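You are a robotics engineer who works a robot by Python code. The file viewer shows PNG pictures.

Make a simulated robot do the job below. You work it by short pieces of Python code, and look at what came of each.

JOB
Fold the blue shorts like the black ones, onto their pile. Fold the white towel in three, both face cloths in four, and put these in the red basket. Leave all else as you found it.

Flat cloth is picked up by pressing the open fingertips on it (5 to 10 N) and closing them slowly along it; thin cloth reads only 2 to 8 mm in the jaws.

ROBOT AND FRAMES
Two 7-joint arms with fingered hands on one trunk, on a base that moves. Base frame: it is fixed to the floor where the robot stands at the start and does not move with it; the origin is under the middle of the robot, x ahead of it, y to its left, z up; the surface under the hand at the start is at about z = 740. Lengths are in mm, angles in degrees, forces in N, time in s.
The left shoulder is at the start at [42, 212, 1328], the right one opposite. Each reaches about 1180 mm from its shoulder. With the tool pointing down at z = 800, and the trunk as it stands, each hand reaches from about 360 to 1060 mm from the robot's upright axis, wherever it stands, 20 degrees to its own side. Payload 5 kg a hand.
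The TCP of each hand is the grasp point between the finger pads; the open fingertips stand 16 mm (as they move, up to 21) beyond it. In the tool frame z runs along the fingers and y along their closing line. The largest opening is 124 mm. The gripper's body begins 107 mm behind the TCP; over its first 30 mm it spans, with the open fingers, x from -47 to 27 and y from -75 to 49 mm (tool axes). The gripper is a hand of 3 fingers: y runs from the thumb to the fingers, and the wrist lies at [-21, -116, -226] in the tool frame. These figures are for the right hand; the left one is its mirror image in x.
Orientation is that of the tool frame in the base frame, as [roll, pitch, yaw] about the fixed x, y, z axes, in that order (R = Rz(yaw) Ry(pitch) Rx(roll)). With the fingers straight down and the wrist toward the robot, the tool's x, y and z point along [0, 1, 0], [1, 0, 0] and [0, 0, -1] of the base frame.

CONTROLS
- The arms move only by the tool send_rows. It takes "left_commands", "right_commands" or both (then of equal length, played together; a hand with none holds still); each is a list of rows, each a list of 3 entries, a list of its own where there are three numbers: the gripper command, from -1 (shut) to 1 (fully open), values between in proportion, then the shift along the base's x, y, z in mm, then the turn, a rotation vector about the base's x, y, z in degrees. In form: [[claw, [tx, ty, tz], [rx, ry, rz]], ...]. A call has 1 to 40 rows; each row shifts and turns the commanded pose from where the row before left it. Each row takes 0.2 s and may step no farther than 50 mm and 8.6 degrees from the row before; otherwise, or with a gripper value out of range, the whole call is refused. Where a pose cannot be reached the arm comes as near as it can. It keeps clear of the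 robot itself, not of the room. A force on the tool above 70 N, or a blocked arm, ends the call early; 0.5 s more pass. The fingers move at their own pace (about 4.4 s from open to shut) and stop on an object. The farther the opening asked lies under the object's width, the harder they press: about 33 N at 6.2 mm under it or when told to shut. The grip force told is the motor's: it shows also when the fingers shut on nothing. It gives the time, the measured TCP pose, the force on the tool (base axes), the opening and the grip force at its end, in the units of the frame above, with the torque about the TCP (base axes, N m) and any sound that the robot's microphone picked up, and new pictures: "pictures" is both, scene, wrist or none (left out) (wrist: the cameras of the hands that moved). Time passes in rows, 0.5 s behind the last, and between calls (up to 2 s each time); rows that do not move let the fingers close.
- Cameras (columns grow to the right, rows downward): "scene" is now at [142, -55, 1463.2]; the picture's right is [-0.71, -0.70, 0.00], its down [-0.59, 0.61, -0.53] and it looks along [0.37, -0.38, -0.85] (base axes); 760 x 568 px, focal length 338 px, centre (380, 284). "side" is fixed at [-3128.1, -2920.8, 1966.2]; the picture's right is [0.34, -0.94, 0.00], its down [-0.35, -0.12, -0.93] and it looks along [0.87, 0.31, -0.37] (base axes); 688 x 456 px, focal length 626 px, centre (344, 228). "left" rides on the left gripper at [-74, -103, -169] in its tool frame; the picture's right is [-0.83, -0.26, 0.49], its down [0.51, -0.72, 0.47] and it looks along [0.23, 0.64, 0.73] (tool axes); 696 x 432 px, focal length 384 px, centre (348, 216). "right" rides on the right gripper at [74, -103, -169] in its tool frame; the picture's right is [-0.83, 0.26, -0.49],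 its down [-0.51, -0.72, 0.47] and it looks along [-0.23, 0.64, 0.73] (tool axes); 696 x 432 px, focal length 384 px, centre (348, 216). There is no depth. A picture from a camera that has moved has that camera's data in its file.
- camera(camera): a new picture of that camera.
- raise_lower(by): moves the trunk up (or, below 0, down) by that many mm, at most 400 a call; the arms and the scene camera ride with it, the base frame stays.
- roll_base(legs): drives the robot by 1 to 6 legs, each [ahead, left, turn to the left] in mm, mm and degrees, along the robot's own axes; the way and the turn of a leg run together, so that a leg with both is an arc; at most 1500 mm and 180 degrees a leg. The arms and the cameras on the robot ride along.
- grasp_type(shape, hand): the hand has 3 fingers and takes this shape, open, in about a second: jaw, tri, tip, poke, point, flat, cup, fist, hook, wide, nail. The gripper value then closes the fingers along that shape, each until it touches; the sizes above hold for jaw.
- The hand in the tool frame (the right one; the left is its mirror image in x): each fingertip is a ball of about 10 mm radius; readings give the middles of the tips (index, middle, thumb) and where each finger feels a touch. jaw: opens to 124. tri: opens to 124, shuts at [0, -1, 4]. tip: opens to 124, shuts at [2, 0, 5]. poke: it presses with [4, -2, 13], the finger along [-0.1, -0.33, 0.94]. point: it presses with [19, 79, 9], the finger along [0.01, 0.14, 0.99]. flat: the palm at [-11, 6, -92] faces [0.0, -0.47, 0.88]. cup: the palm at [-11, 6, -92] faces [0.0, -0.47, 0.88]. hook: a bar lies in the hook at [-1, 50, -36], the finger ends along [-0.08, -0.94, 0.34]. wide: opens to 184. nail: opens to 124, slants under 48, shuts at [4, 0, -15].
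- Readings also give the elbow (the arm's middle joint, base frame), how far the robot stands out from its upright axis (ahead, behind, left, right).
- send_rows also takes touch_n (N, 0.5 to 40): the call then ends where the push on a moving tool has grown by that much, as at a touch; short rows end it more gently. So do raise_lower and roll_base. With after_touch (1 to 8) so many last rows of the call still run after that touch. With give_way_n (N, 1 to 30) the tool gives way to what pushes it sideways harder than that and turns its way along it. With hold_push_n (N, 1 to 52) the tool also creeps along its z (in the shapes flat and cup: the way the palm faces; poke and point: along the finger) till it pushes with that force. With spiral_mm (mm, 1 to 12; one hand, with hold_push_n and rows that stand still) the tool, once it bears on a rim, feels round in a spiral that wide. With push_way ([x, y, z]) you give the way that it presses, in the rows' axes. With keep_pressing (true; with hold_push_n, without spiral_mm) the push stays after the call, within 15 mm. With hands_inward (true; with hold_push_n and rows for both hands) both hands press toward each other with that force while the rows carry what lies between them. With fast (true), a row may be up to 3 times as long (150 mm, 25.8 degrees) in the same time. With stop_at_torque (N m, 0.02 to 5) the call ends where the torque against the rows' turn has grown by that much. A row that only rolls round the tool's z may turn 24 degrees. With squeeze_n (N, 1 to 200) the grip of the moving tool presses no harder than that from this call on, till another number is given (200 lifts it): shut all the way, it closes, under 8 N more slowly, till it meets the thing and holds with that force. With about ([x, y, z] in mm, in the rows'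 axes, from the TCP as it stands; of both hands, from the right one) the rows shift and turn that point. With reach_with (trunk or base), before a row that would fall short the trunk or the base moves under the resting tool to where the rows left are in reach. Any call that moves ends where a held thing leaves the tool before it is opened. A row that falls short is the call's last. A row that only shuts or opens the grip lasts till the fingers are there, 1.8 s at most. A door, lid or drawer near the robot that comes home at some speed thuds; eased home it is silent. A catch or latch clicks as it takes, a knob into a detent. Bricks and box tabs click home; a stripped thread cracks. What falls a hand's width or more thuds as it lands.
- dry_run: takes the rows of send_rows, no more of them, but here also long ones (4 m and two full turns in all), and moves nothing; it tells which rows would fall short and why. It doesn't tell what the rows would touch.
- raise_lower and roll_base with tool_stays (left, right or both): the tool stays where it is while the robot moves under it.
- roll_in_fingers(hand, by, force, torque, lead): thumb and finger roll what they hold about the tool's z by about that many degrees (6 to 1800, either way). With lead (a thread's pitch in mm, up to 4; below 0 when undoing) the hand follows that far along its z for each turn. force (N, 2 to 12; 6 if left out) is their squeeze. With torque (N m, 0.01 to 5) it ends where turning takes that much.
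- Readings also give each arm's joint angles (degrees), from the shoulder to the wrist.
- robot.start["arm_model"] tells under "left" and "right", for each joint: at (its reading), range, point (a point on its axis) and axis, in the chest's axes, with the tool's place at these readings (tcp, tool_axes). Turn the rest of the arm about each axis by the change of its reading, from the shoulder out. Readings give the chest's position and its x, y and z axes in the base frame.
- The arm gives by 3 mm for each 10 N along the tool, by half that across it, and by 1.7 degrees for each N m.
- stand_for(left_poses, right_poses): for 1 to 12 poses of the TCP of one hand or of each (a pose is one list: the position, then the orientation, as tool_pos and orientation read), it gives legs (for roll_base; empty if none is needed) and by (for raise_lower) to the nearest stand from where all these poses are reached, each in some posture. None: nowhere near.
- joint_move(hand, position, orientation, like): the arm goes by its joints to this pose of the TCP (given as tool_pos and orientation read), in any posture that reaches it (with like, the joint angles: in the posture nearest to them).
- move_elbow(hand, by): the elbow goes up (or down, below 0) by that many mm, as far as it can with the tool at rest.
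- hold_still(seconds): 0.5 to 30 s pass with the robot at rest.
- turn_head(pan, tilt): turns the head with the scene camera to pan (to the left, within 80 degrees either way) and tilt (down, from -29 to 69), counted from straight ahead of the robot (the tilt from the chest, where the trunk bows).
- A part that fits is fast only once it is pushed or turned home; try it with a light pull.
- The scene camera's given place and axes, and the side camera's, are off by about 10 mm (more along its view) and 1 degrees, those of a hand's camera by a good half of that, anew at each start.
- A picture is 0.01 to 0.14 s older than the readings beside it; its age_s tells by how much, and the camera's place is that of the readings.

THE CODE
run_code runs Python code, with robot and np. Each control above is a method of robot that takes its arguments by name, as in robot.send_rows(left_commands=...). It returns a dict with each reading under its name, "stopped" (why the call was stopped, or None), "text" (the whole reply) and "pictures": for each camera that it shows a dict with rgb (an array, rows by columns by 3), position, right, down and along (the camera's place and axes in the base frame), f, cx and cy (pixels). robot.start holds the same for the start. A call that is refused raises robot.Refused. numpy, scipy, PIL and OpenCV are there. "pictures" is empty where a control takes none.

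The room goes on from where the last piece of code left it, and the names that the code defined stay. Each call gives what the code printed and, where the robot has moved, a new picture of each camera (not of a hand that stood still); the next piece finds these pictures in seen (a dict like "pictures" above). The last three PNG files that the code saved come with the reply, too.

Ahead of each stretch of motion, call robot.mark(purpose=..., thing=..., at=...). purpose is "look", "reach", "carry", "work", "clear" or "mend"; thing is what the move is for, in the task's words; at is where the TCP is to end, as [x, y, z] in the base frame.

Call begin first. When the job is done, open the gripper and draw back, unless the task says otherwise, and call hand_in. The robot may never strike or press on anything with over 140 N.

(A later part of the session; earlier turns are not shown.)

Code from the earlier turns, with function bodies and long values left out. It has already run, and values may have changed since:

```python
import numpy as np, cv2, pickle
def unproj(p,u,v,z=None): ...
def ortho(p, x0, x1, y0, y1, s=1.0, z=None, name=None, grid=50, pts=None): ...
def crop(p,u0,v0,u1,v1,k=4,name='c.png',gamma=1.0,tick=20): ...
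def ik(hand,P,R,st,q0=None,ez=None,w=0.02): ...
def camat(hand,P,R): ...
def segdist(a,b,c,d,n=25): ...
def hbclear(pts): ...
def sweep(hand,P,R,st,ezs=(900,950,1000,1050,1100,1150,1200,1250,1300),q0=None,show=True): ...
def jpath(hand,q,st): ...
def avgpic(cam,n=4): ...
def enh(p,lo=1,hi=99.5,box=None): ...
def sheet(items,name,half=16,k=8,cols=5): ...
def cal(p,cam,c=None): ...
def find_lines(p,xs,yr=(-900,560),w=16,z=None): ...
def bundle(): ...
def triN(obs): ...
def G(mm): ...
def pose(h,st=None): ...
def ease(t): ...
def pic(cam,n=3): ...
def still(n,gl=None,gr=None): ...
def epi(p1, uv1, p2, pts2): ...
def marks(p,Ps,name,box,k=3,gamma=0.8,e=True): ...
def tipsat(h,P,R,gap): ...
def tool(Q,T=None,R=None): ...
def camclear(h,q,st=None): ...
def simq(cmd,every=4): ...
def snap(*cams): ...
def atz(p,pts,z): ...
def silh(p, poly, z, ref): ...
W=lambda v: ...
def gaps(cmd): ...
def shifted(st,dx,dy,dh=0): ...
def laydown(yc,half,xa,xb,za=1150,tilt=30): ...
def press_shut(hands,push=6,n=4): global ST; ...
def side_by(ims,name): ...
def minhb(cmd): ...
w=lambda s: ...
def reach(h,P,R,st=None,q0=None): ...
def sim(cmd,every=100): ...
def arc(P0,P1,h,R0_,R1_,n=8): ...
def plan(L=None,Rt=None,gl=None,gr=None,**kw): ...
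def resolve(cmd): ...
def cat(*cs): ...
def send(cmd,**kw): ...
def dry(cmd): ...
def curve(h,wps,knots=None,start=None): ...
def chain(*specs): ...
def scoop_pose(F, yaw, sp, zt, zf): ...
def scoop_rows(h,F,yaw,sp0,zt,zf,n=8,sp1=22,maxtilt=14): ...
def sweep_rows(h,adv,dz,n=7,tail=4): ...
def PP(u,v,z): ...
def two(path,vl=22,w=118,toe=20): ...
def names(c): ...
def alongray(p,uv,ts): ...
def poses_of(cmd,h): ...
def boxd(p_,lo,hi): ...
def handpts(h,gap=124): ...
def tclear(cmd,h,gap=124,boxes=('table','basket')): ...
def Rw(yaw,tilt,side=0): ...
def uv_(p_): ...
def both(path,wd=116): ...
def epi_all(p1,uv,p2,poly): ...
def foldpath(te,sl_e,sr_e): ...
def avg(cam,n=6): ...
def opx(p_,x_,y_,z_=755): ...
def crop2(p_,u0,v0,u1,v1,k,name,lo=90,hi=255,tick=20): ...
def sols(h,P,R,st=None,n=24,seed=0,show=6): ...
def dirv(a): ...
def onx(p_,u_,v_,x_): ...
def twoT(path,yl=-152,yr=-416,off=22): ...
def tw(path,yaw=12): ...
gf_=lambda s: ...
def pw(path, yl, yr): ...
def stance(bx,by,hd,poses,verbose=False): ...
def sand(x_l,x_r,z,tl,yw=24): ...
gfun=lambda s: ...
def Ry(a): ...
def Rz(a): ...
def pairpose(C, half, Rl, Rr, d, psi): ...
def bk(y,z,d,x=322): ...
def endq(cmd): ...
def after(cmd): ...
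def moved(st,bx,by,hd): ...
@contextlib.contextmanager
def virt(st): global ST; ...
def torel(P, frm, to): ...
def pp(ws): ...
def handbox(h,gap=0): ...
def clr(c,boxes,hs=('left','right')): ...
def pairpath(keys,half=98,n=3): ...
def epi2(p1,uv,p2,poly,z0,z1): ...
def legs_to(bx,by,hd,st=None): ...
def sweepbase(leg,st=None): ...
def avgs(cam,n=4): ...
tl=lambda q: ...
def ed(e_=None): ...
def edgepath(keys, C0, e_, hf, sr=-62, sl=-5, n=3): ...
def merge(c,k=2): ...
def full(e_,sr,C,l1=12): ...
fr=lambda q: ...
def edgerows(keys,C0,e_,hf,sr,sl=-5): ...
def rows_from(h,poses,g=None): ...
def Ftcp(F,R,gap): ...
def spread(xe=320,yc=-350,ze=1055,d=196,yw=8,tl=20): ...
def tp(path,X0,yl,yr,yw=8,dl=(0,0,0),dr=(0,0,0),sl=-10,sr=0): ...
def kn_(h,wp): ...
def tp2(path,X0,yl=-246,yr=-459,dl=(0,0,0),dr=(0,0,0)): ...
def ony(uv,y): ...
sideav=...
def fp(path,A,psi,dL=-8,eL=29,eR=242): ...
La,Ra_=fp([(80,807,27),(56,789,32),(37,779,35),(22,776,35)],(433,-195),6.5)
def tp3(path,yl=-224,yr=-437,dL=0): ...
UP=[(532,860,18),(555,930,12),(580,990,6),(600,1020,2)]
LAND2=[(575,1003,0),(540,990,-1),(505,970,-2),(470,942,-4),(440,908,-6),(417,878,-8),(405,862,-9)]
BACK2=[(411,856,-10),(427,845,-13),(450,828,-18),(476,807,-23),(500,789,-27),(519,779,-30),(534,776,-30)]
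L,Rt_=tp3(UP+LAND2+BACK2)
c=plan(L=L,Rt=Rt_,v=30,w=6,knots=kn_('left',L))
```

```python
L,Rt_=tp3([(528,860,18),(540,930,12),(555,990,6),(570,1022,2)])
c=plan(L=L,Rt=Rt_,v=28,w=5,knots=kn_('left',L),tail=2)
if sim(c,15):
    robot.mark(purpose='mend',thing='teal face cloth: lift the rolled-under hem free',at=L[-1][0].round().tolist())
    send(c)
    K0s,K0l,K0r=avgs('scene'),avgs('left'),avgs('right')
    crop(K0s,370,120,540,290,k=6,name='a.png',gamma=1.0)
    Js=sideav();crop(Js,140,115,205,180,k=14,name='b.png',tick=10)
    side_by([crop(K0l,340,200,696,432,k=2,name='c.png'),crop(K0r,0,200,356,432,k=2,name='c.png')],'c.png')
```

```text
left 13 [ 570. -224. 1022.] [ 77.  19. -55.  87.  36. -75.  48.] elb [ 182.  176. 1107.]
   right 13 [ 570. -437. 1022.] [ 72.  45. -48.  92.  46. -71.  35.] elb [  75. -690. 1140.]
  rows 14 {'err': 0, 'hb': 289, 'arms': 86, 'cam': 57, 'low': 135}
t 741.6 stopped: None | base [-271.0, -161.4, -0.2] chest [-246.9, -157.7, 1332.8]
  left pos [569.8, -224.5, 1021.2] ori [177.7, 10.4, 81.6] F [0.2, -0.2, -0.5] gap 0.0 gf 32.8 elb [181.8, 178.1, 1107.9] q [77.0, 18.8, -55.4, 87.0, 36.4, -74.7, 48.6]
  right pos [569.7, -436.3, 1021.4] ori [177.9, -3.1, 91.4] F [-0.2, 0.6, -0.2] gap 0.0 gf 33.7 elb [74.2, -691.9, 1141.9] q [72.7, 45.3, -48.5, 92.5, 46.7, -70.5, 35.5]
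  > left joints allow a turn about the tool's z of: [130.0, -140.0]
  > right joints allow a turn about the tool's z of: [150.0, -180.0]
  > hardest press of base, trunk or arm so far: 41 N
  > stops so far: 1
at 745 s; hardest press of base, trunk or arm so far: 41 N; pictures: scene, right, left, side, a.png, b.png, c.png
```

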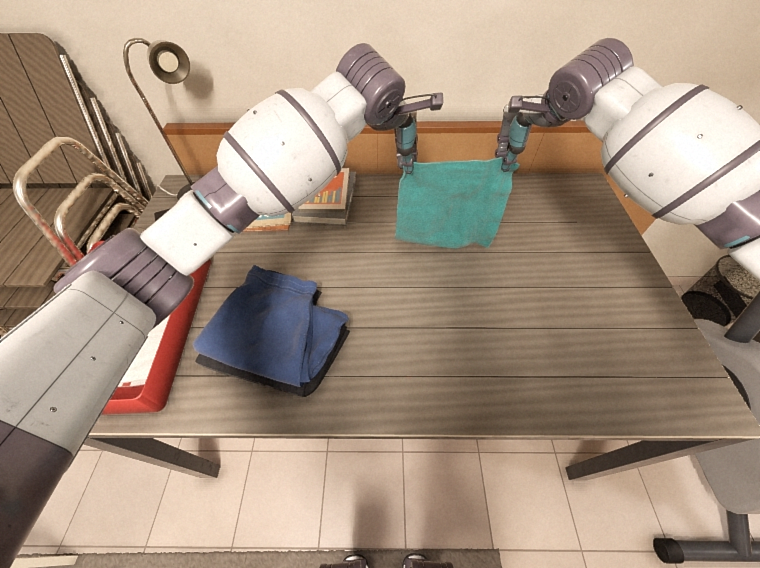

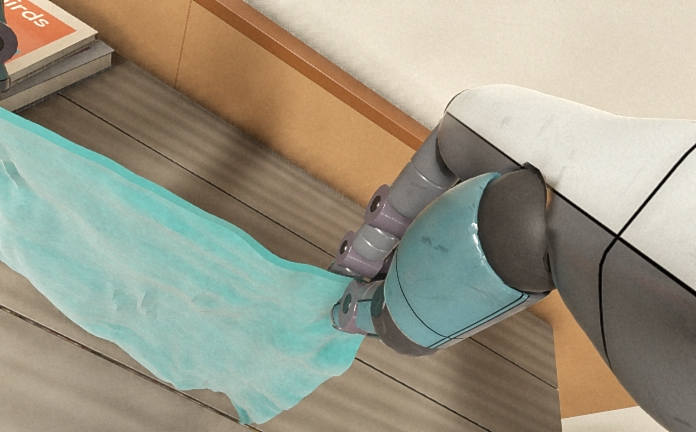

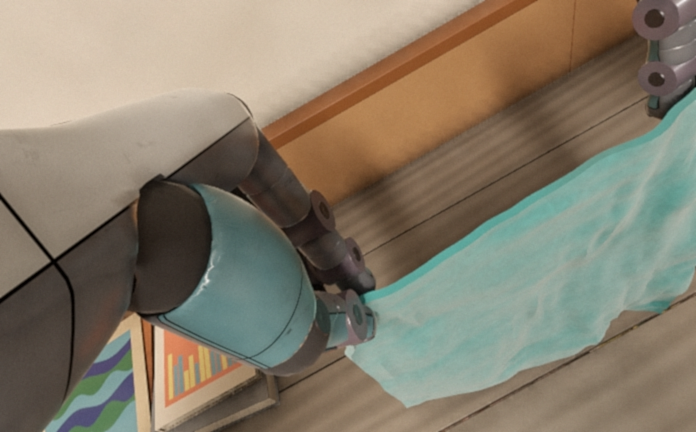

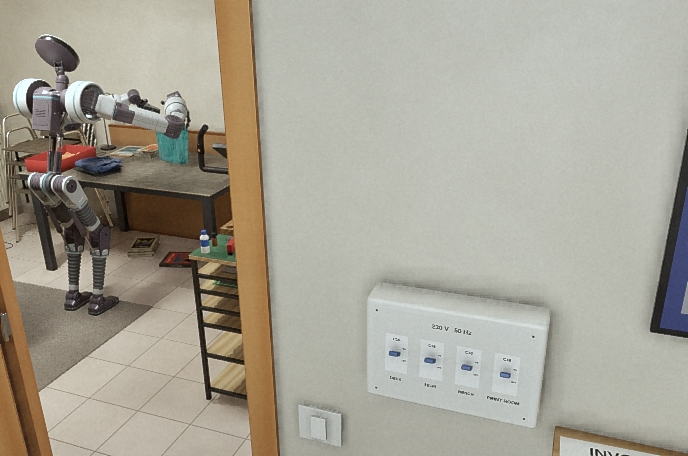

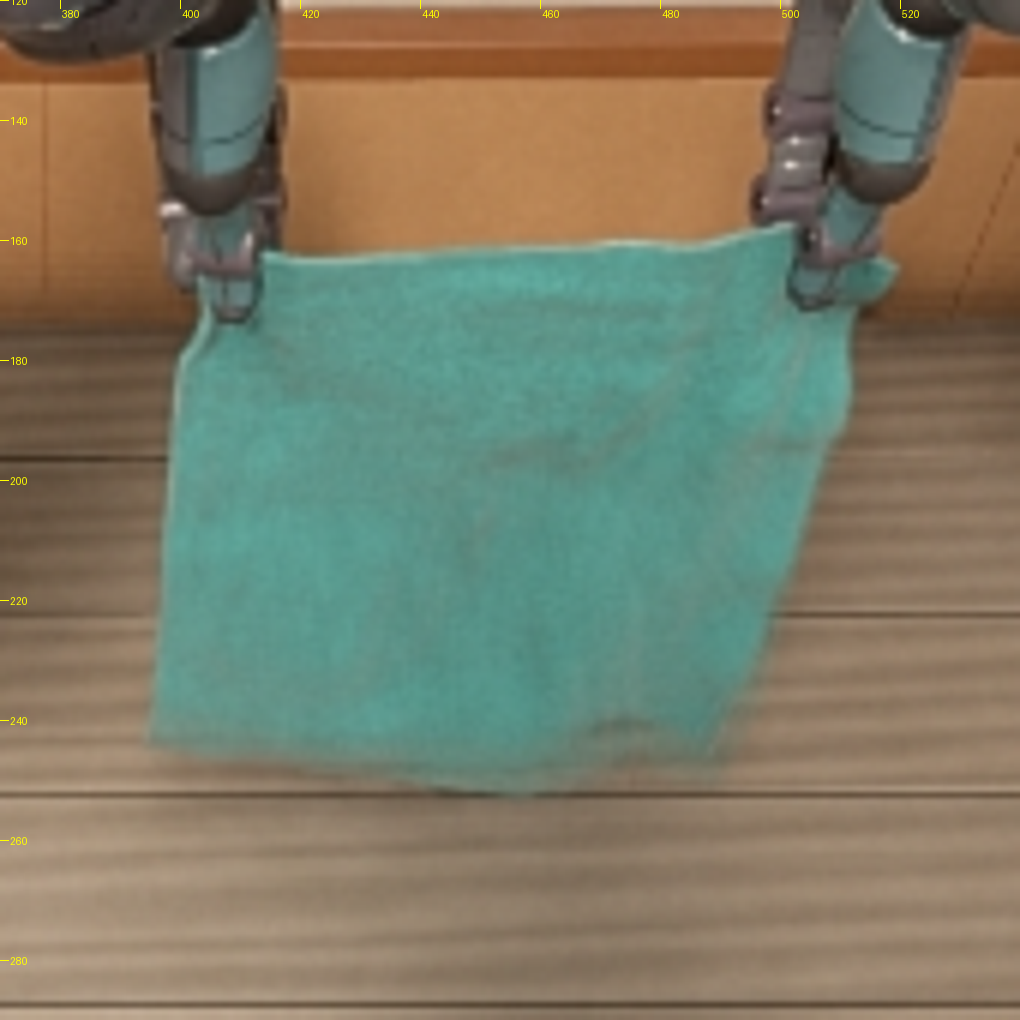

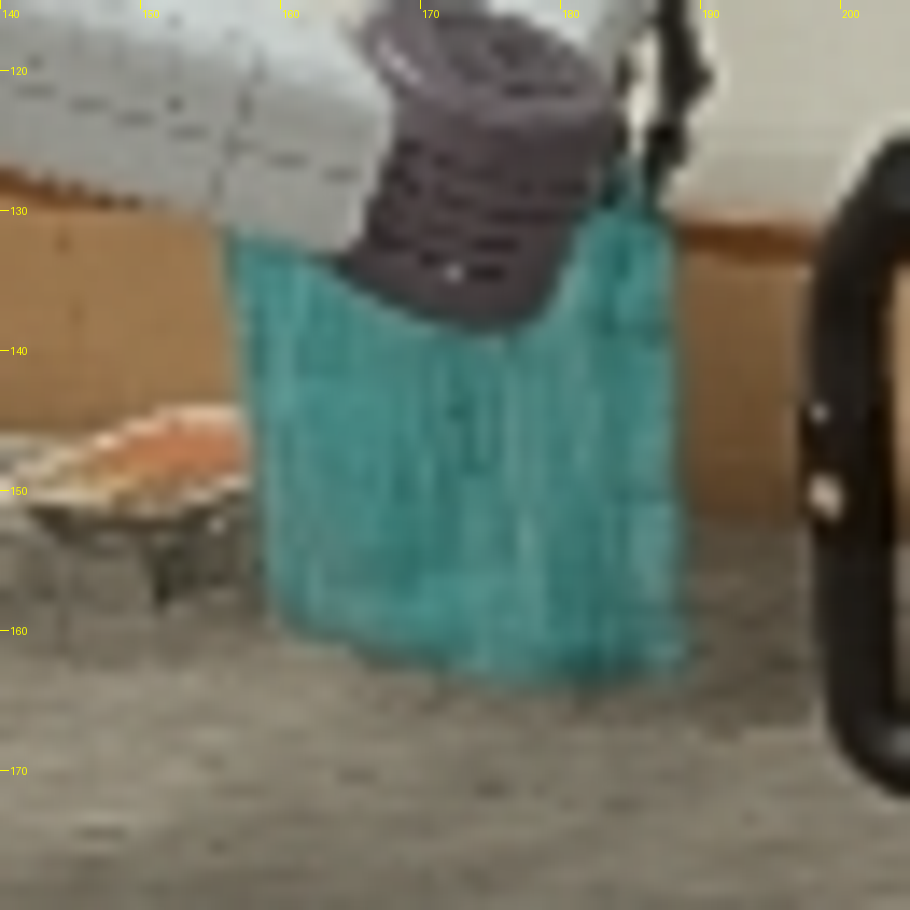

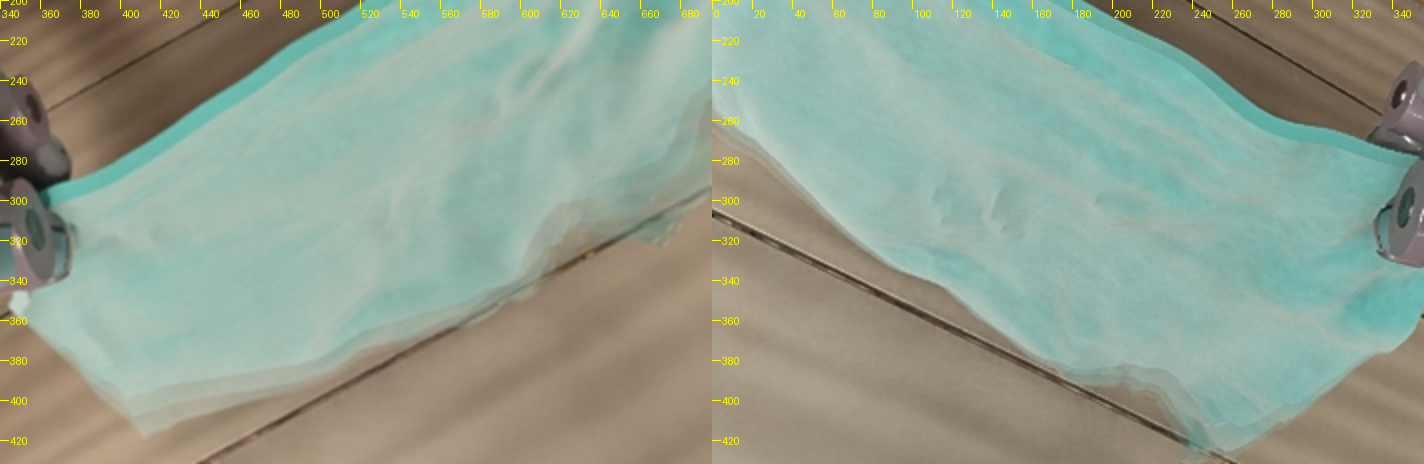

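```python
ps=[snap('left')[0] for _ in range(4)]
for a,b in zip(ps[:-1],ps[1:]): print(np.abs(a['rgb'][330:430,380:690].astype(float)-b['rgb'][330:430,380:690]).mean())
K1s,K1l,K1r=avgs('scene'),avgs('left'),avgs('right')
crop(K1s,385,215,515,265,k=9,name='a.png',gamma=1.0,tick=10)
side_by([crop(K1l,340,200,696,432,k=2,name='c.png'),crop(K1r,0,200,356,432,k=2,name='c.png')],'c.png')
```

```text
10.480720430107526
2.0846236559139784
14.097741935483871
at 745 s; hardest press of base, trunk or arm so far: 41 N; pictures: a.png, c.png
```

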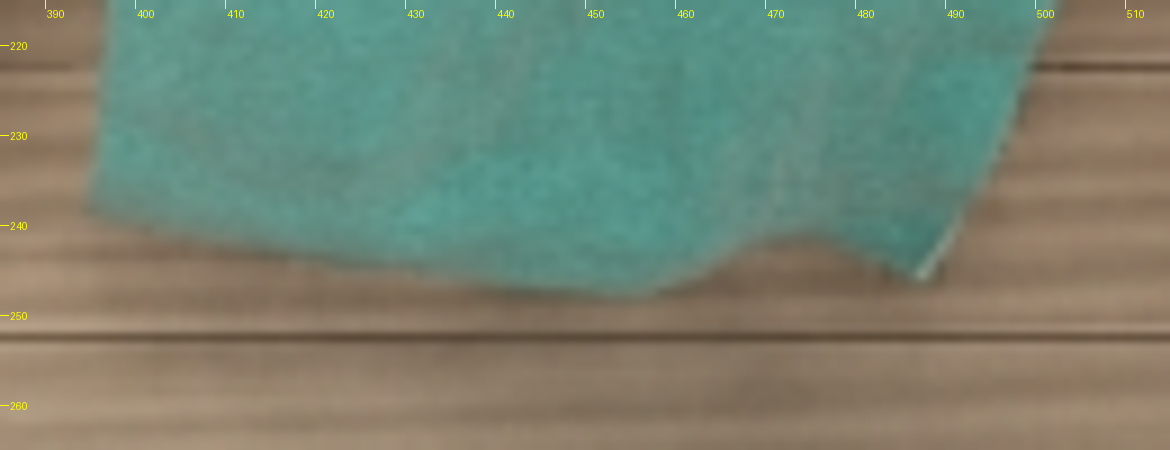

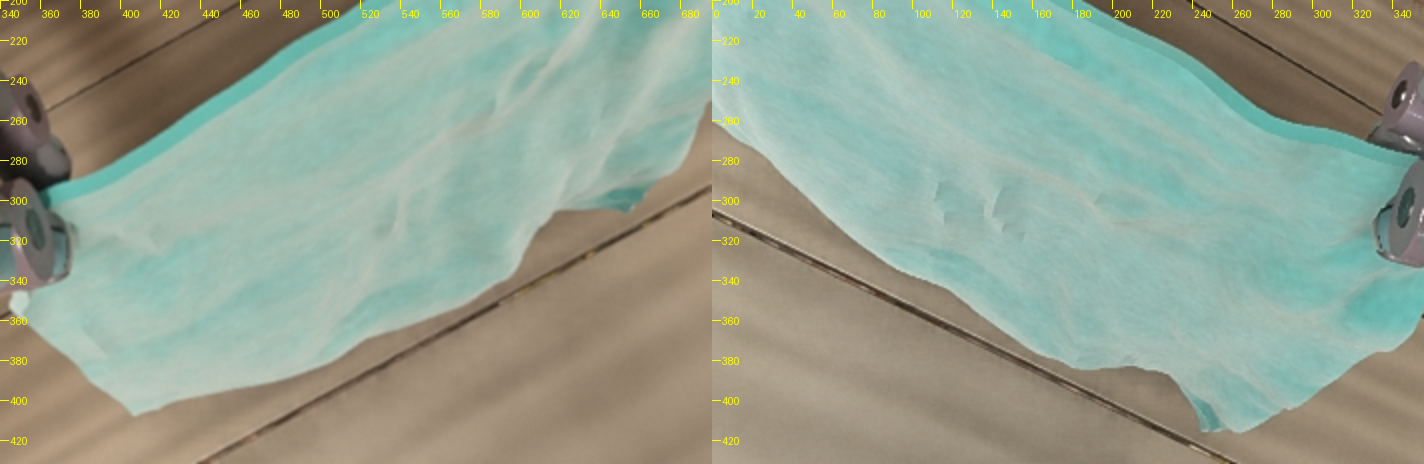

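```python
robot.mark(purpose='work',thing='teal face cloth: let the hem settle',at=[570,-224,1022])
ST=robot.hold_still(seconds=3)
def hemv(p,u):
    a=p['rgb'][:,u-1:u+2].astype(float).mean(1);g=a[:,1]-a[:,0];vs=np.where(g[250:]>8)[0];return 250+vs.max()
ps=[snap('left')[0] for _ in range(8)]
print([(hemv(p,420),hemv(p,560)) for p in ps])
K1s,K1l,K1r=avgs('scene'),avgs('left'),avgs('right')
crop(K1s,385,215,515,265,k=9,name='a.png',gamma=1.0,tick=10)
side_by([crop(K1l,340,200,696,432,k=2,name='c.png'),crop(K1r,0,200,356,432,k=2,name='c.png')],'c.png')
```

```text
[(np.int64(403), np.int64(358)), (np.int64(403), np.int64(358)), (np.int64(403), np.int64(358)), (np.int64(402), np.int64(358)), (np.int64(403), np.int64(358)), (np.int64(403), np.int64(358)), (np.int64(403), np.int64(358)), (np.int64(403), np.int64(358))]
at 748 s; hardest press of base, trunk or arm so far: 41 N; pictures: scene, side, a.png, c.png
```

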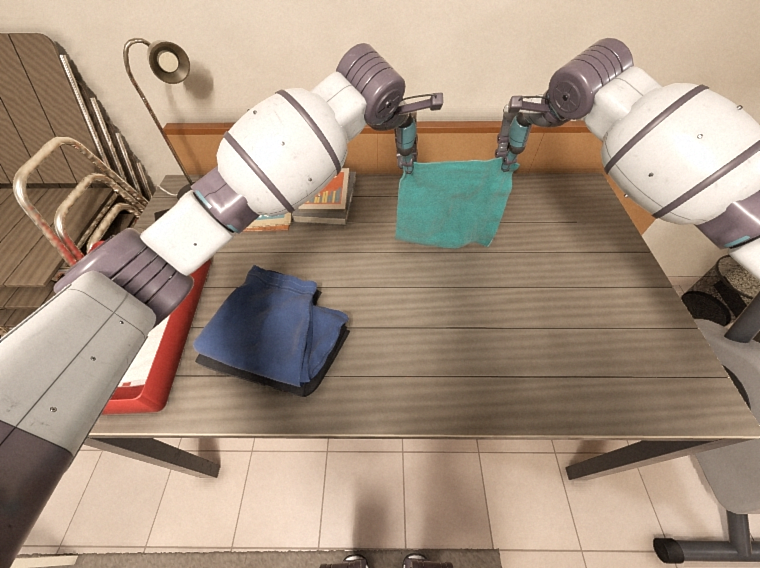

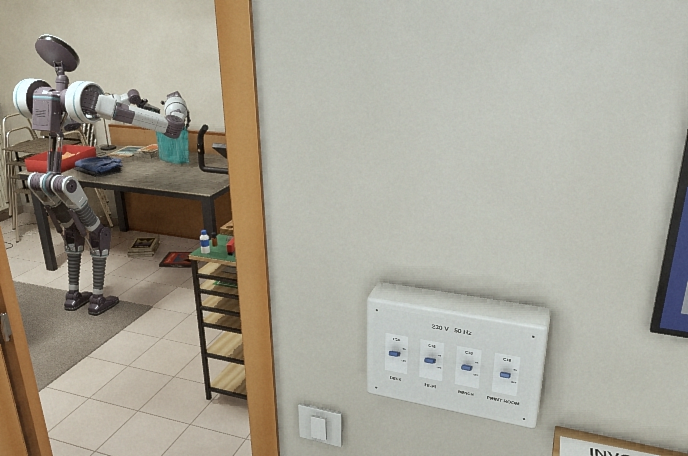

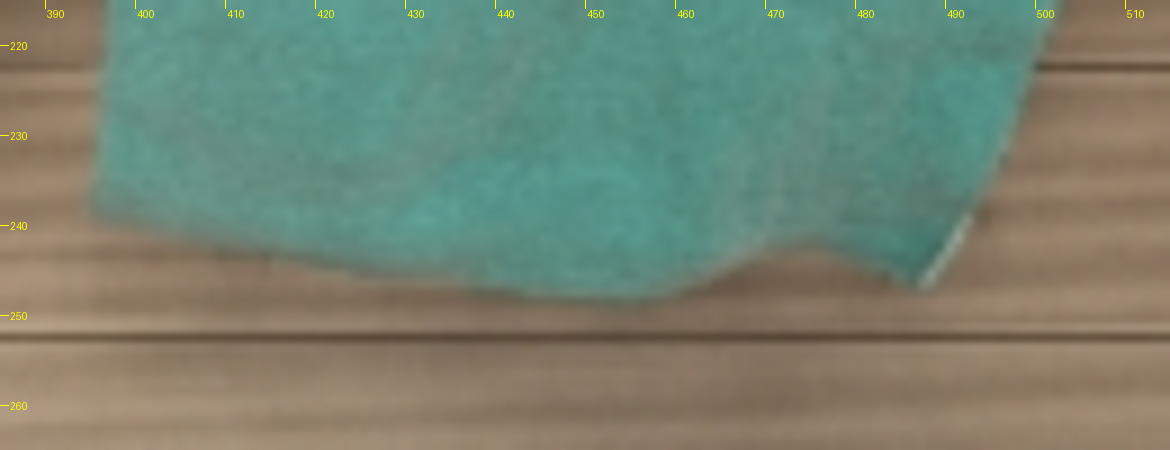

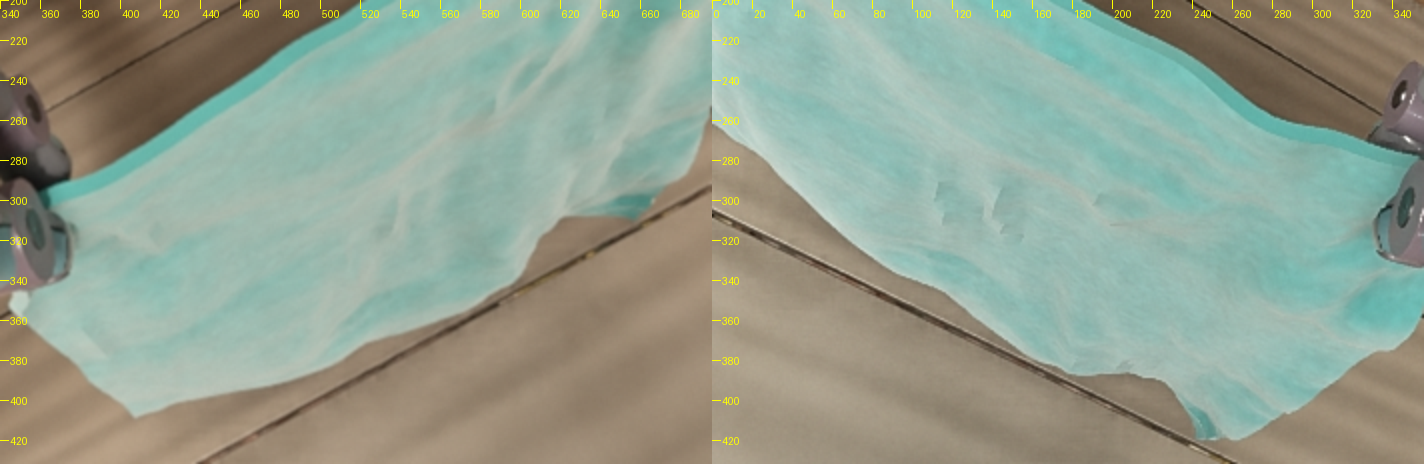

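```python
print('L corner',triN([(K1s,(394.5,238.5)),(K1l,(407,408))]))
print('R corner',triN([(K1s,(487.5,247.5)),(K1l,(661,309)),(K1r,(246,419))]))
hl=[(407,408),(450,396),(490,388),(525,370),(570,357),(597,340),(608,318),(622,308),(661,309)]
hr=[(0,262),(28,280),(60,312),(90,334),(118,346),(155,376),(185,387),(205,386),(228,392),(246,419)]
for uv in [(405,241),(420,244),(435,246.5),(452,248.5),(462,247),(472,242),(480,244)]:
    print(uv,epi2(K1s,uv,K1l,hl,740,830),epi2(K1s,uv,K1r,hr,740,830))
# top corners
print('top R',triN([(K1s,(519.5,165)),(K1s,(519.5,165))])[0] if False else unproj(K1s,519.5,165,1035).round())
for uv in [(415,163),(450,162),(485,161),(500,157)]:
    print(uv,epi2(K1s,uv,K1l,[(362,294),(400,279),(450,246),(500,212),(550,184),(600,157),(650,131),(690,92)],990,1070))
```

```text
L corner (array([ 576.5, -201. ,  771.5]), [[0.4, 0.1], [-1.3, 0.2]])
R corner (array([ 542.1, -458.9,  769.1]), [[0.7, -0.9], [-6.9, 0.5], [0.2, 5.6]])
(405, 241) ([571.0, -229.0, 767.0], np.float64(0.1)) ([571.0, -229.0, 767.0], np.float64(0.0))
(420, 244) ([559.0, -271.0, 766.0], np.float64(0.2)) ([560.0, -271.0, 766.0], np.float64(0.1))
(435, 246.5) ([556.0, -314.0, 758.0], np.float64(0.1)) ([560.0, -315.0, 754.0], np.float64(0.2))
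(452, 248.5) ([547.0, -361.0, 758.0], np.float64(0.0)) ([550.0, -362.0, 755.0], np.float64(0.2))
(462, 247) ([544.0, -387.0, 768.0], np.float64(0.1)) ([551.0, -389.0, 760.0], np.float64(0.1))
(472, 242) ([552.0, -414.0, 778.0], np.float64(0.0)) ([558.0, -416.0, 772.0], np.float64(0.1))
(480, 244) ([559.0, -441.0, 762.0], np.float64(0.1)) ([557.0, -440.0, 764.0], np.float64(0.1))
top R [ 532. -457. 1035.]
(415, 163) ([562.0, -238.0, 1024.0], np.float64(0.1))
(450, 162) ([563.0, -315.0, 1024.0], np.float64(0.2))
(485, 161) ([558.0, -390.0, 1029.0], np.float64(0.1))
(500, 157) ([559.0, -421.0, 1038.0], np.float64(0.1))
at 748 s; hardest press of base, trunk or arm so far: 41 N; pictures: none, as the robot has not moved
```

```python
L,Rt_=tp3([(548,1010,2),(518,996,1),(487,977,0),(456,951,-1),(425,919,-2),(397,888,-4),(372,864,-5)])
c=plan(L=L,Rt=Rt_,v=20,w=5,knots=kn_('left',L))
if sim(c,15):
    robot.mark(purpose='work',thing='teal face cloth: lay the lower half',at=L[-1][0].round().tolist())
    send(c)
    K2s,K2l,K2r=avgs('scene'),avgs('left'),avgs('right')
    crop(K2s,370,200,560,330,k=6,name='a.png',gamma=1.0)
    ortho(K2s,340,600,-500,-160,3,z=742,name='b.png',grid=20)
    Js=sideav();crop(Js,135,135,200,185,k=14,name='c.png',tick=10)
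```

```text
left 14 [ 386. -224.  877.] [ 61.  26. -61. 107.  28. -79.  61.] elb [  93.  233. 1017.]
   right 14 [ 386. -437.  877.] [ 54.  58. -51. 113.  41. -67.  49.] elb [ -48. -760. 1115.]
   left 17 [ 372. -224.  864.] [ 60.  26. -62. 108.  28. -79.  61.] elb [  85.  236. 1010.]
   right 17 [ 372. -437.  864.] [ 52.  58. -51. 114.  40. -66.  50.] elb [ -57. -763. 1114.]
  rows 18 {'err': 0, 'hb': 232, 'arms': 83, 'cam': 77, 'low': 212}
t 751.8 stopped: None | base [-271.0, -161.4, -0.2] chest [-247.1, -157.7, 1332.8]
  left pos [372.5, -224.0, 865.0] ori [-174.9, 10.0, 82.5] F [0.5, -0.5, -0.1] gap 0.0 gf 33.0 elb [85.9, 236.1, 1010.9] q [60.1, 26.3, -61.7, 108.0, 27.9, -78.9, 61.1]
  right pos [372.0, -437.0, 864.2] ori [-174.9, -3.1, 90.5] F [0.0, 0.6, 0.0] gap 0.0 gf 33.3 elb [-56.0, -764.2, 1114.9] q [52.6, 58.5, -51.4, 113.6, 40.3, -65.9, 50.5]
  > left joints allow a turn about the tool's z of: [220.0, -110.0]
  > right joints allow a turn about the tool's z of: [120.0, -210.0]
  > hardest press of base, trunk or arm so far: 41 N
  > stops so far: 1
at 752 s; hardest press of base, trunk or arm so far: 41 N; pictures: scene, right, left, side, a.png, b.png, c.png
```

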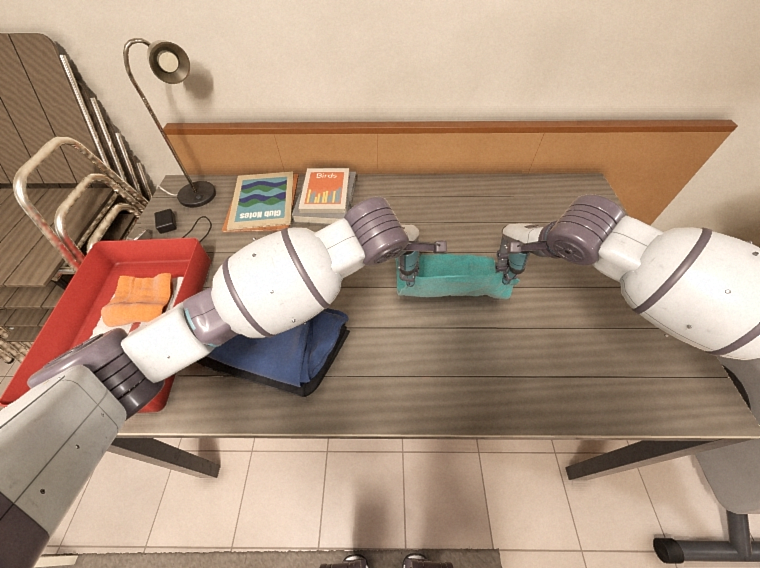

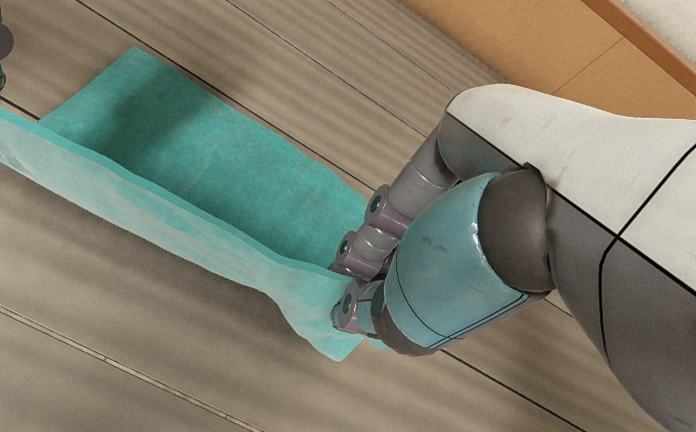

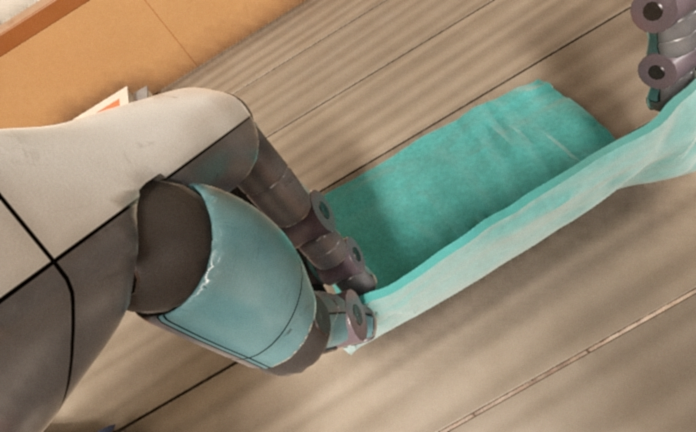

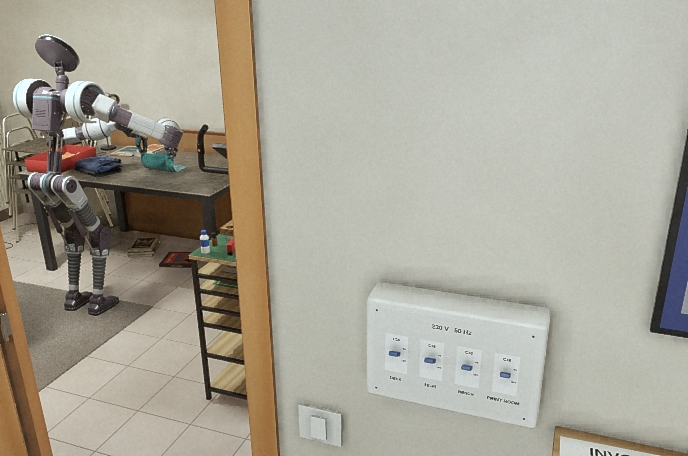

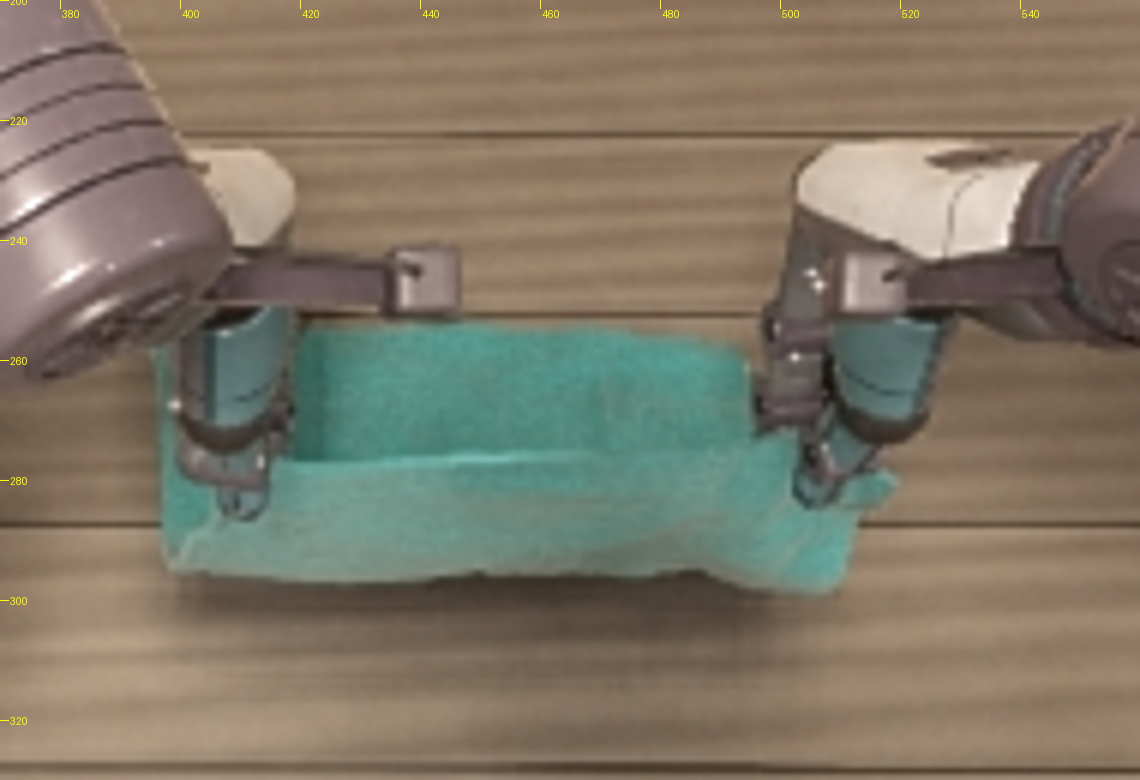

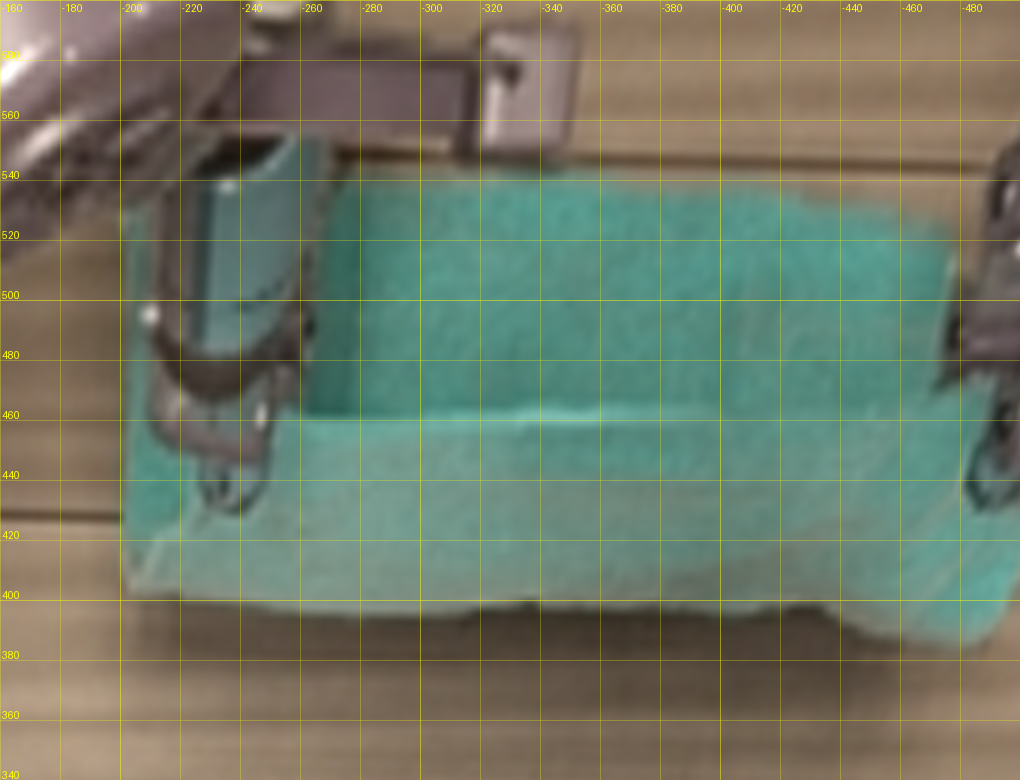

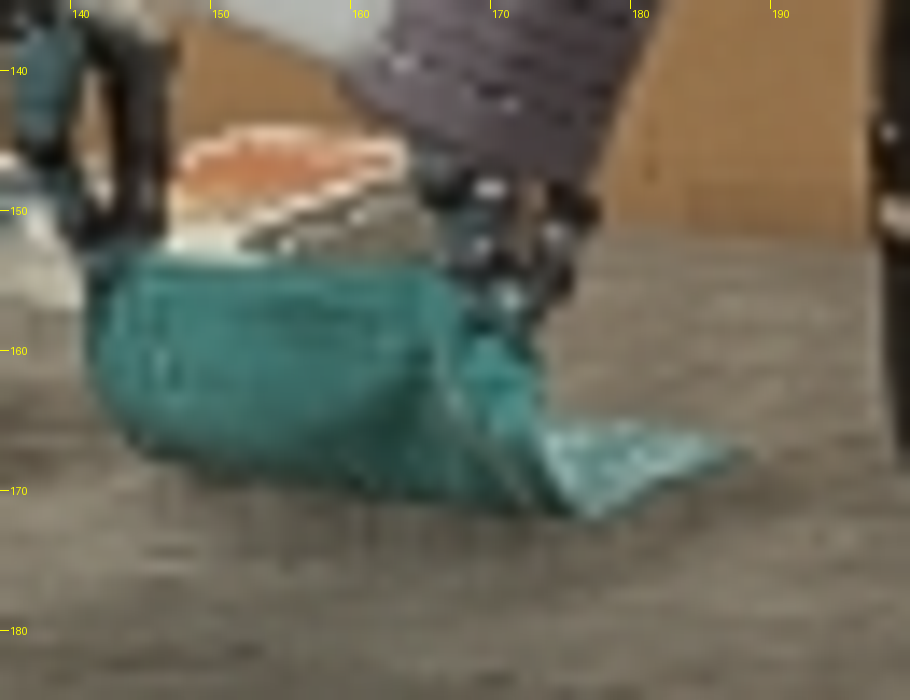

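```python
ortho(K2r,400,580,-500,-170,3,z=742,name='a.png',grid=20)
ortho(K2l,400,580,-500,-170,3,z=742,name='b.png',grid=20)
print(unproj(K2r,136,46,742).round(),unproj(K2l,543,80,742).round(),unproj(K2s,494.5,258,742).round(),triN([(K2l,(543,80)),(K2s,(494.5,258))]))
for uv in [(420,277),(450,276),(485,275),(498,273)]:
    print(uv,epi2(K2s,uv,K2l,[(362,294),(400,279),(450,246),(500,212),(550,180),(600,150),(650,125),(690,88)],840,900))
print(pose('left')[0],pose('right')[0])
side_by([crop(K2s,385,255,435,305,k=12,name='c.png',tick=10),crop(K2s,480,255,530,305,k=12,name='c.png',tick=10)],'c.png')
```

```text
[ 542. -193.  742.] [ 521. -486.  742.] [ 523. -480.  742.] (array([ 504.2, -469.7,  764.1]), [[-0.1, -0.4], [-0.0, 0.1]])
(420, 277) ([363.0, -245.0, 871.0], np.float64(0.1))
(450, 276) ([362.0, -311.0, 873.0], np.float64(0.0))
(485, 275) ([359.0, -387.0, 878.0], np.float64(0.1))
(498, 273) ([361.0, -415.0, 882.0], np.float64(0.2))
[ 372.5 -224.   865. ] [ 372.  -437.   864.2]
at 752 s; hardest press of base, trunk or arm so far: 41 N; pictures: a.png, b.png, c.png
```

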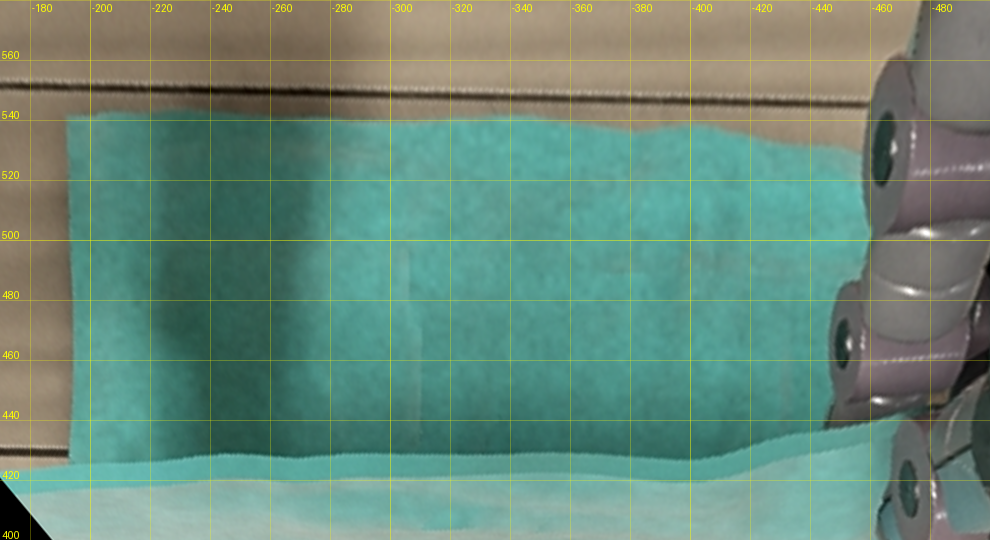

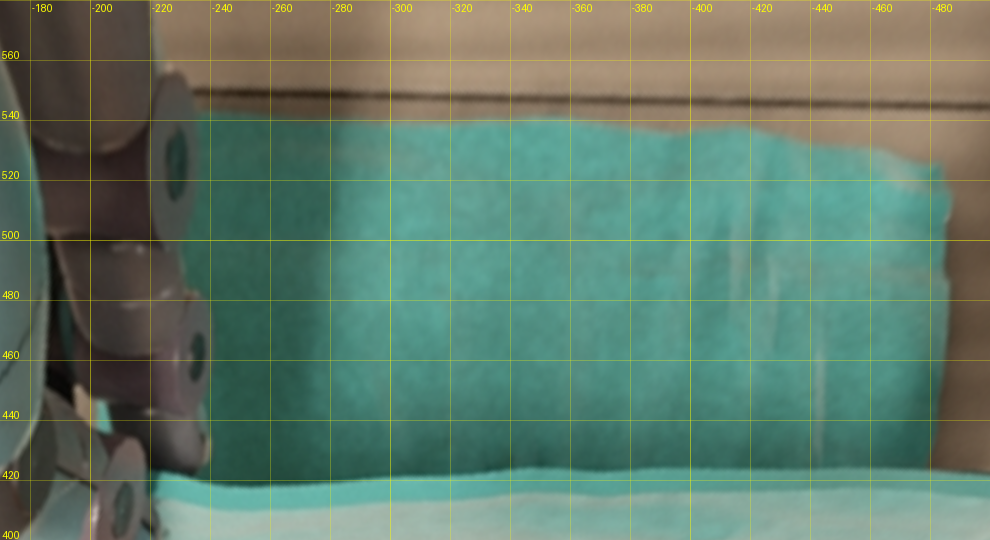

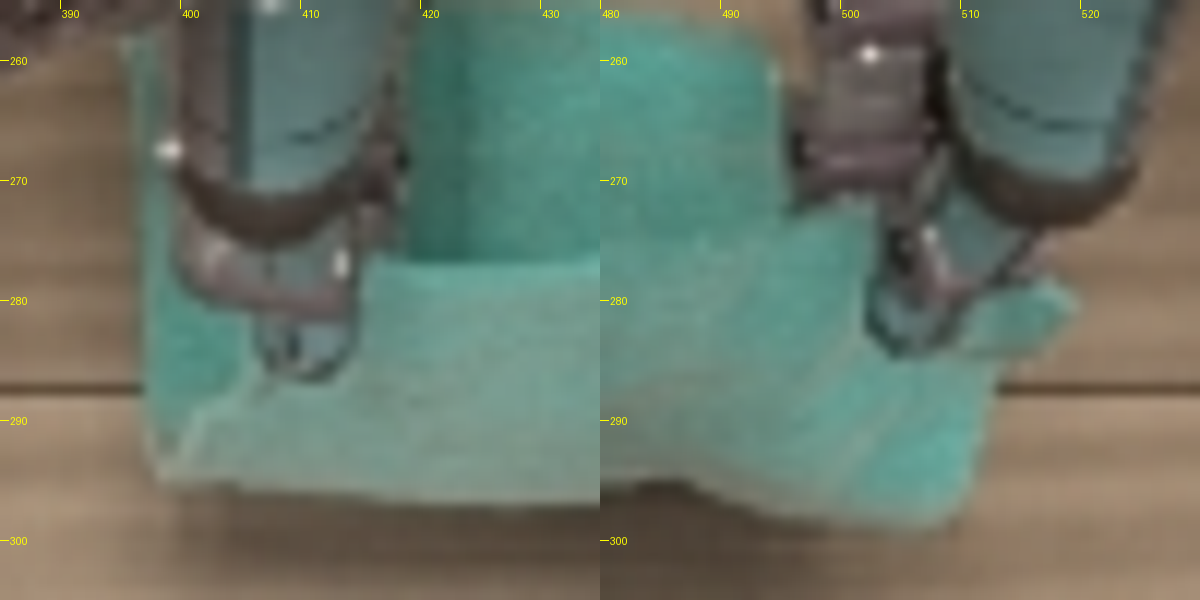

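```python
FB=[(380,379,858,-7),(398,395,846,-11),(424,417,829,-16),(454,444,808,-22),(482,469,790,-27),(506,490,780,-30),(526,507,776,-30)]
L=[((a,-224,z_),Rw(-8-3*i/6,t_,-10)) for i,(a,b,z_,t_) in enumerate(FB)]
Rt_=[((b,-437+0.8*i/6,z_),Rw(1-3*i/6,t_,3)) for i,(a,b,z_,t_) in enumerate(FB)]
c=plan(L=L,Rt=Rt_,v=17,w=5,knots=kn_('left',L))
if sim(c,15):
    robot.mark(purpose='work',thing='teal face cloth: first fold',at=[526,-224,776])
    send(c)
    K3s,K3l,K3r=avgs('scene'),avgs('left'),avgs('right')
    crop(K3s,370,200,560,330,k=6,name='a.png',gamma=1.0)
    Js=sideav();crop(Js,135,140,200,185,k=14,name='c.png',tick=10)
```

```text
left 14 [ 526. -224.  776.] [ 73.   7. -59.  52.  52. -77.  31.] elb [ 179.   77. 1072.]
   right 14 [ 507. -436.  776.] [ 69.  34. -56.  66.  57. -78.  27.] elb [ 103. -616. 1084.]
  rows 15 {'err': 0, 'hb': 233, 'arms': 69, 'cam': 77, 'low': 211}
t 755.5 stopped: None | base [-271.0, -161.4, -0.2] chest [-246.7, -157.7, 1332.4]
  left pos [525.6, -224.2, 775.3] ori [-149.6, 8.2, 84.0] F [0.1, -1.4, -0.4] gap 0.0 gf 33.1 elb [179.2, 76.1, 1071.0] q [73.4, 6.5, -59.1, 51.9, 51.5, -76.9, 31.2]
  right pos [507.1, -436.1, 775.9] ori [-149.7, -2.6, 86.5] F [-0.5, 1.8, -0.2] gap 0.0 gf 33.2 elb [103.0, -614.2, 1080.9] q [68.5, 33.9, -55.3, 66.0, 56.4, -78.5, 26.8]
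  > left joints allow a turn about the tool's z of: [50.0, -60.0]
  > right joints allow a turn about the tool's z of: [90.0, -70.0]
  > hardest press of base, trunk or arm so far: 41 N
  > stops so far: 1
at 755 s; hardest press of base, trunk or arm so far: 41 N; pictures: scene, right, left, side, a.png, c.png
```

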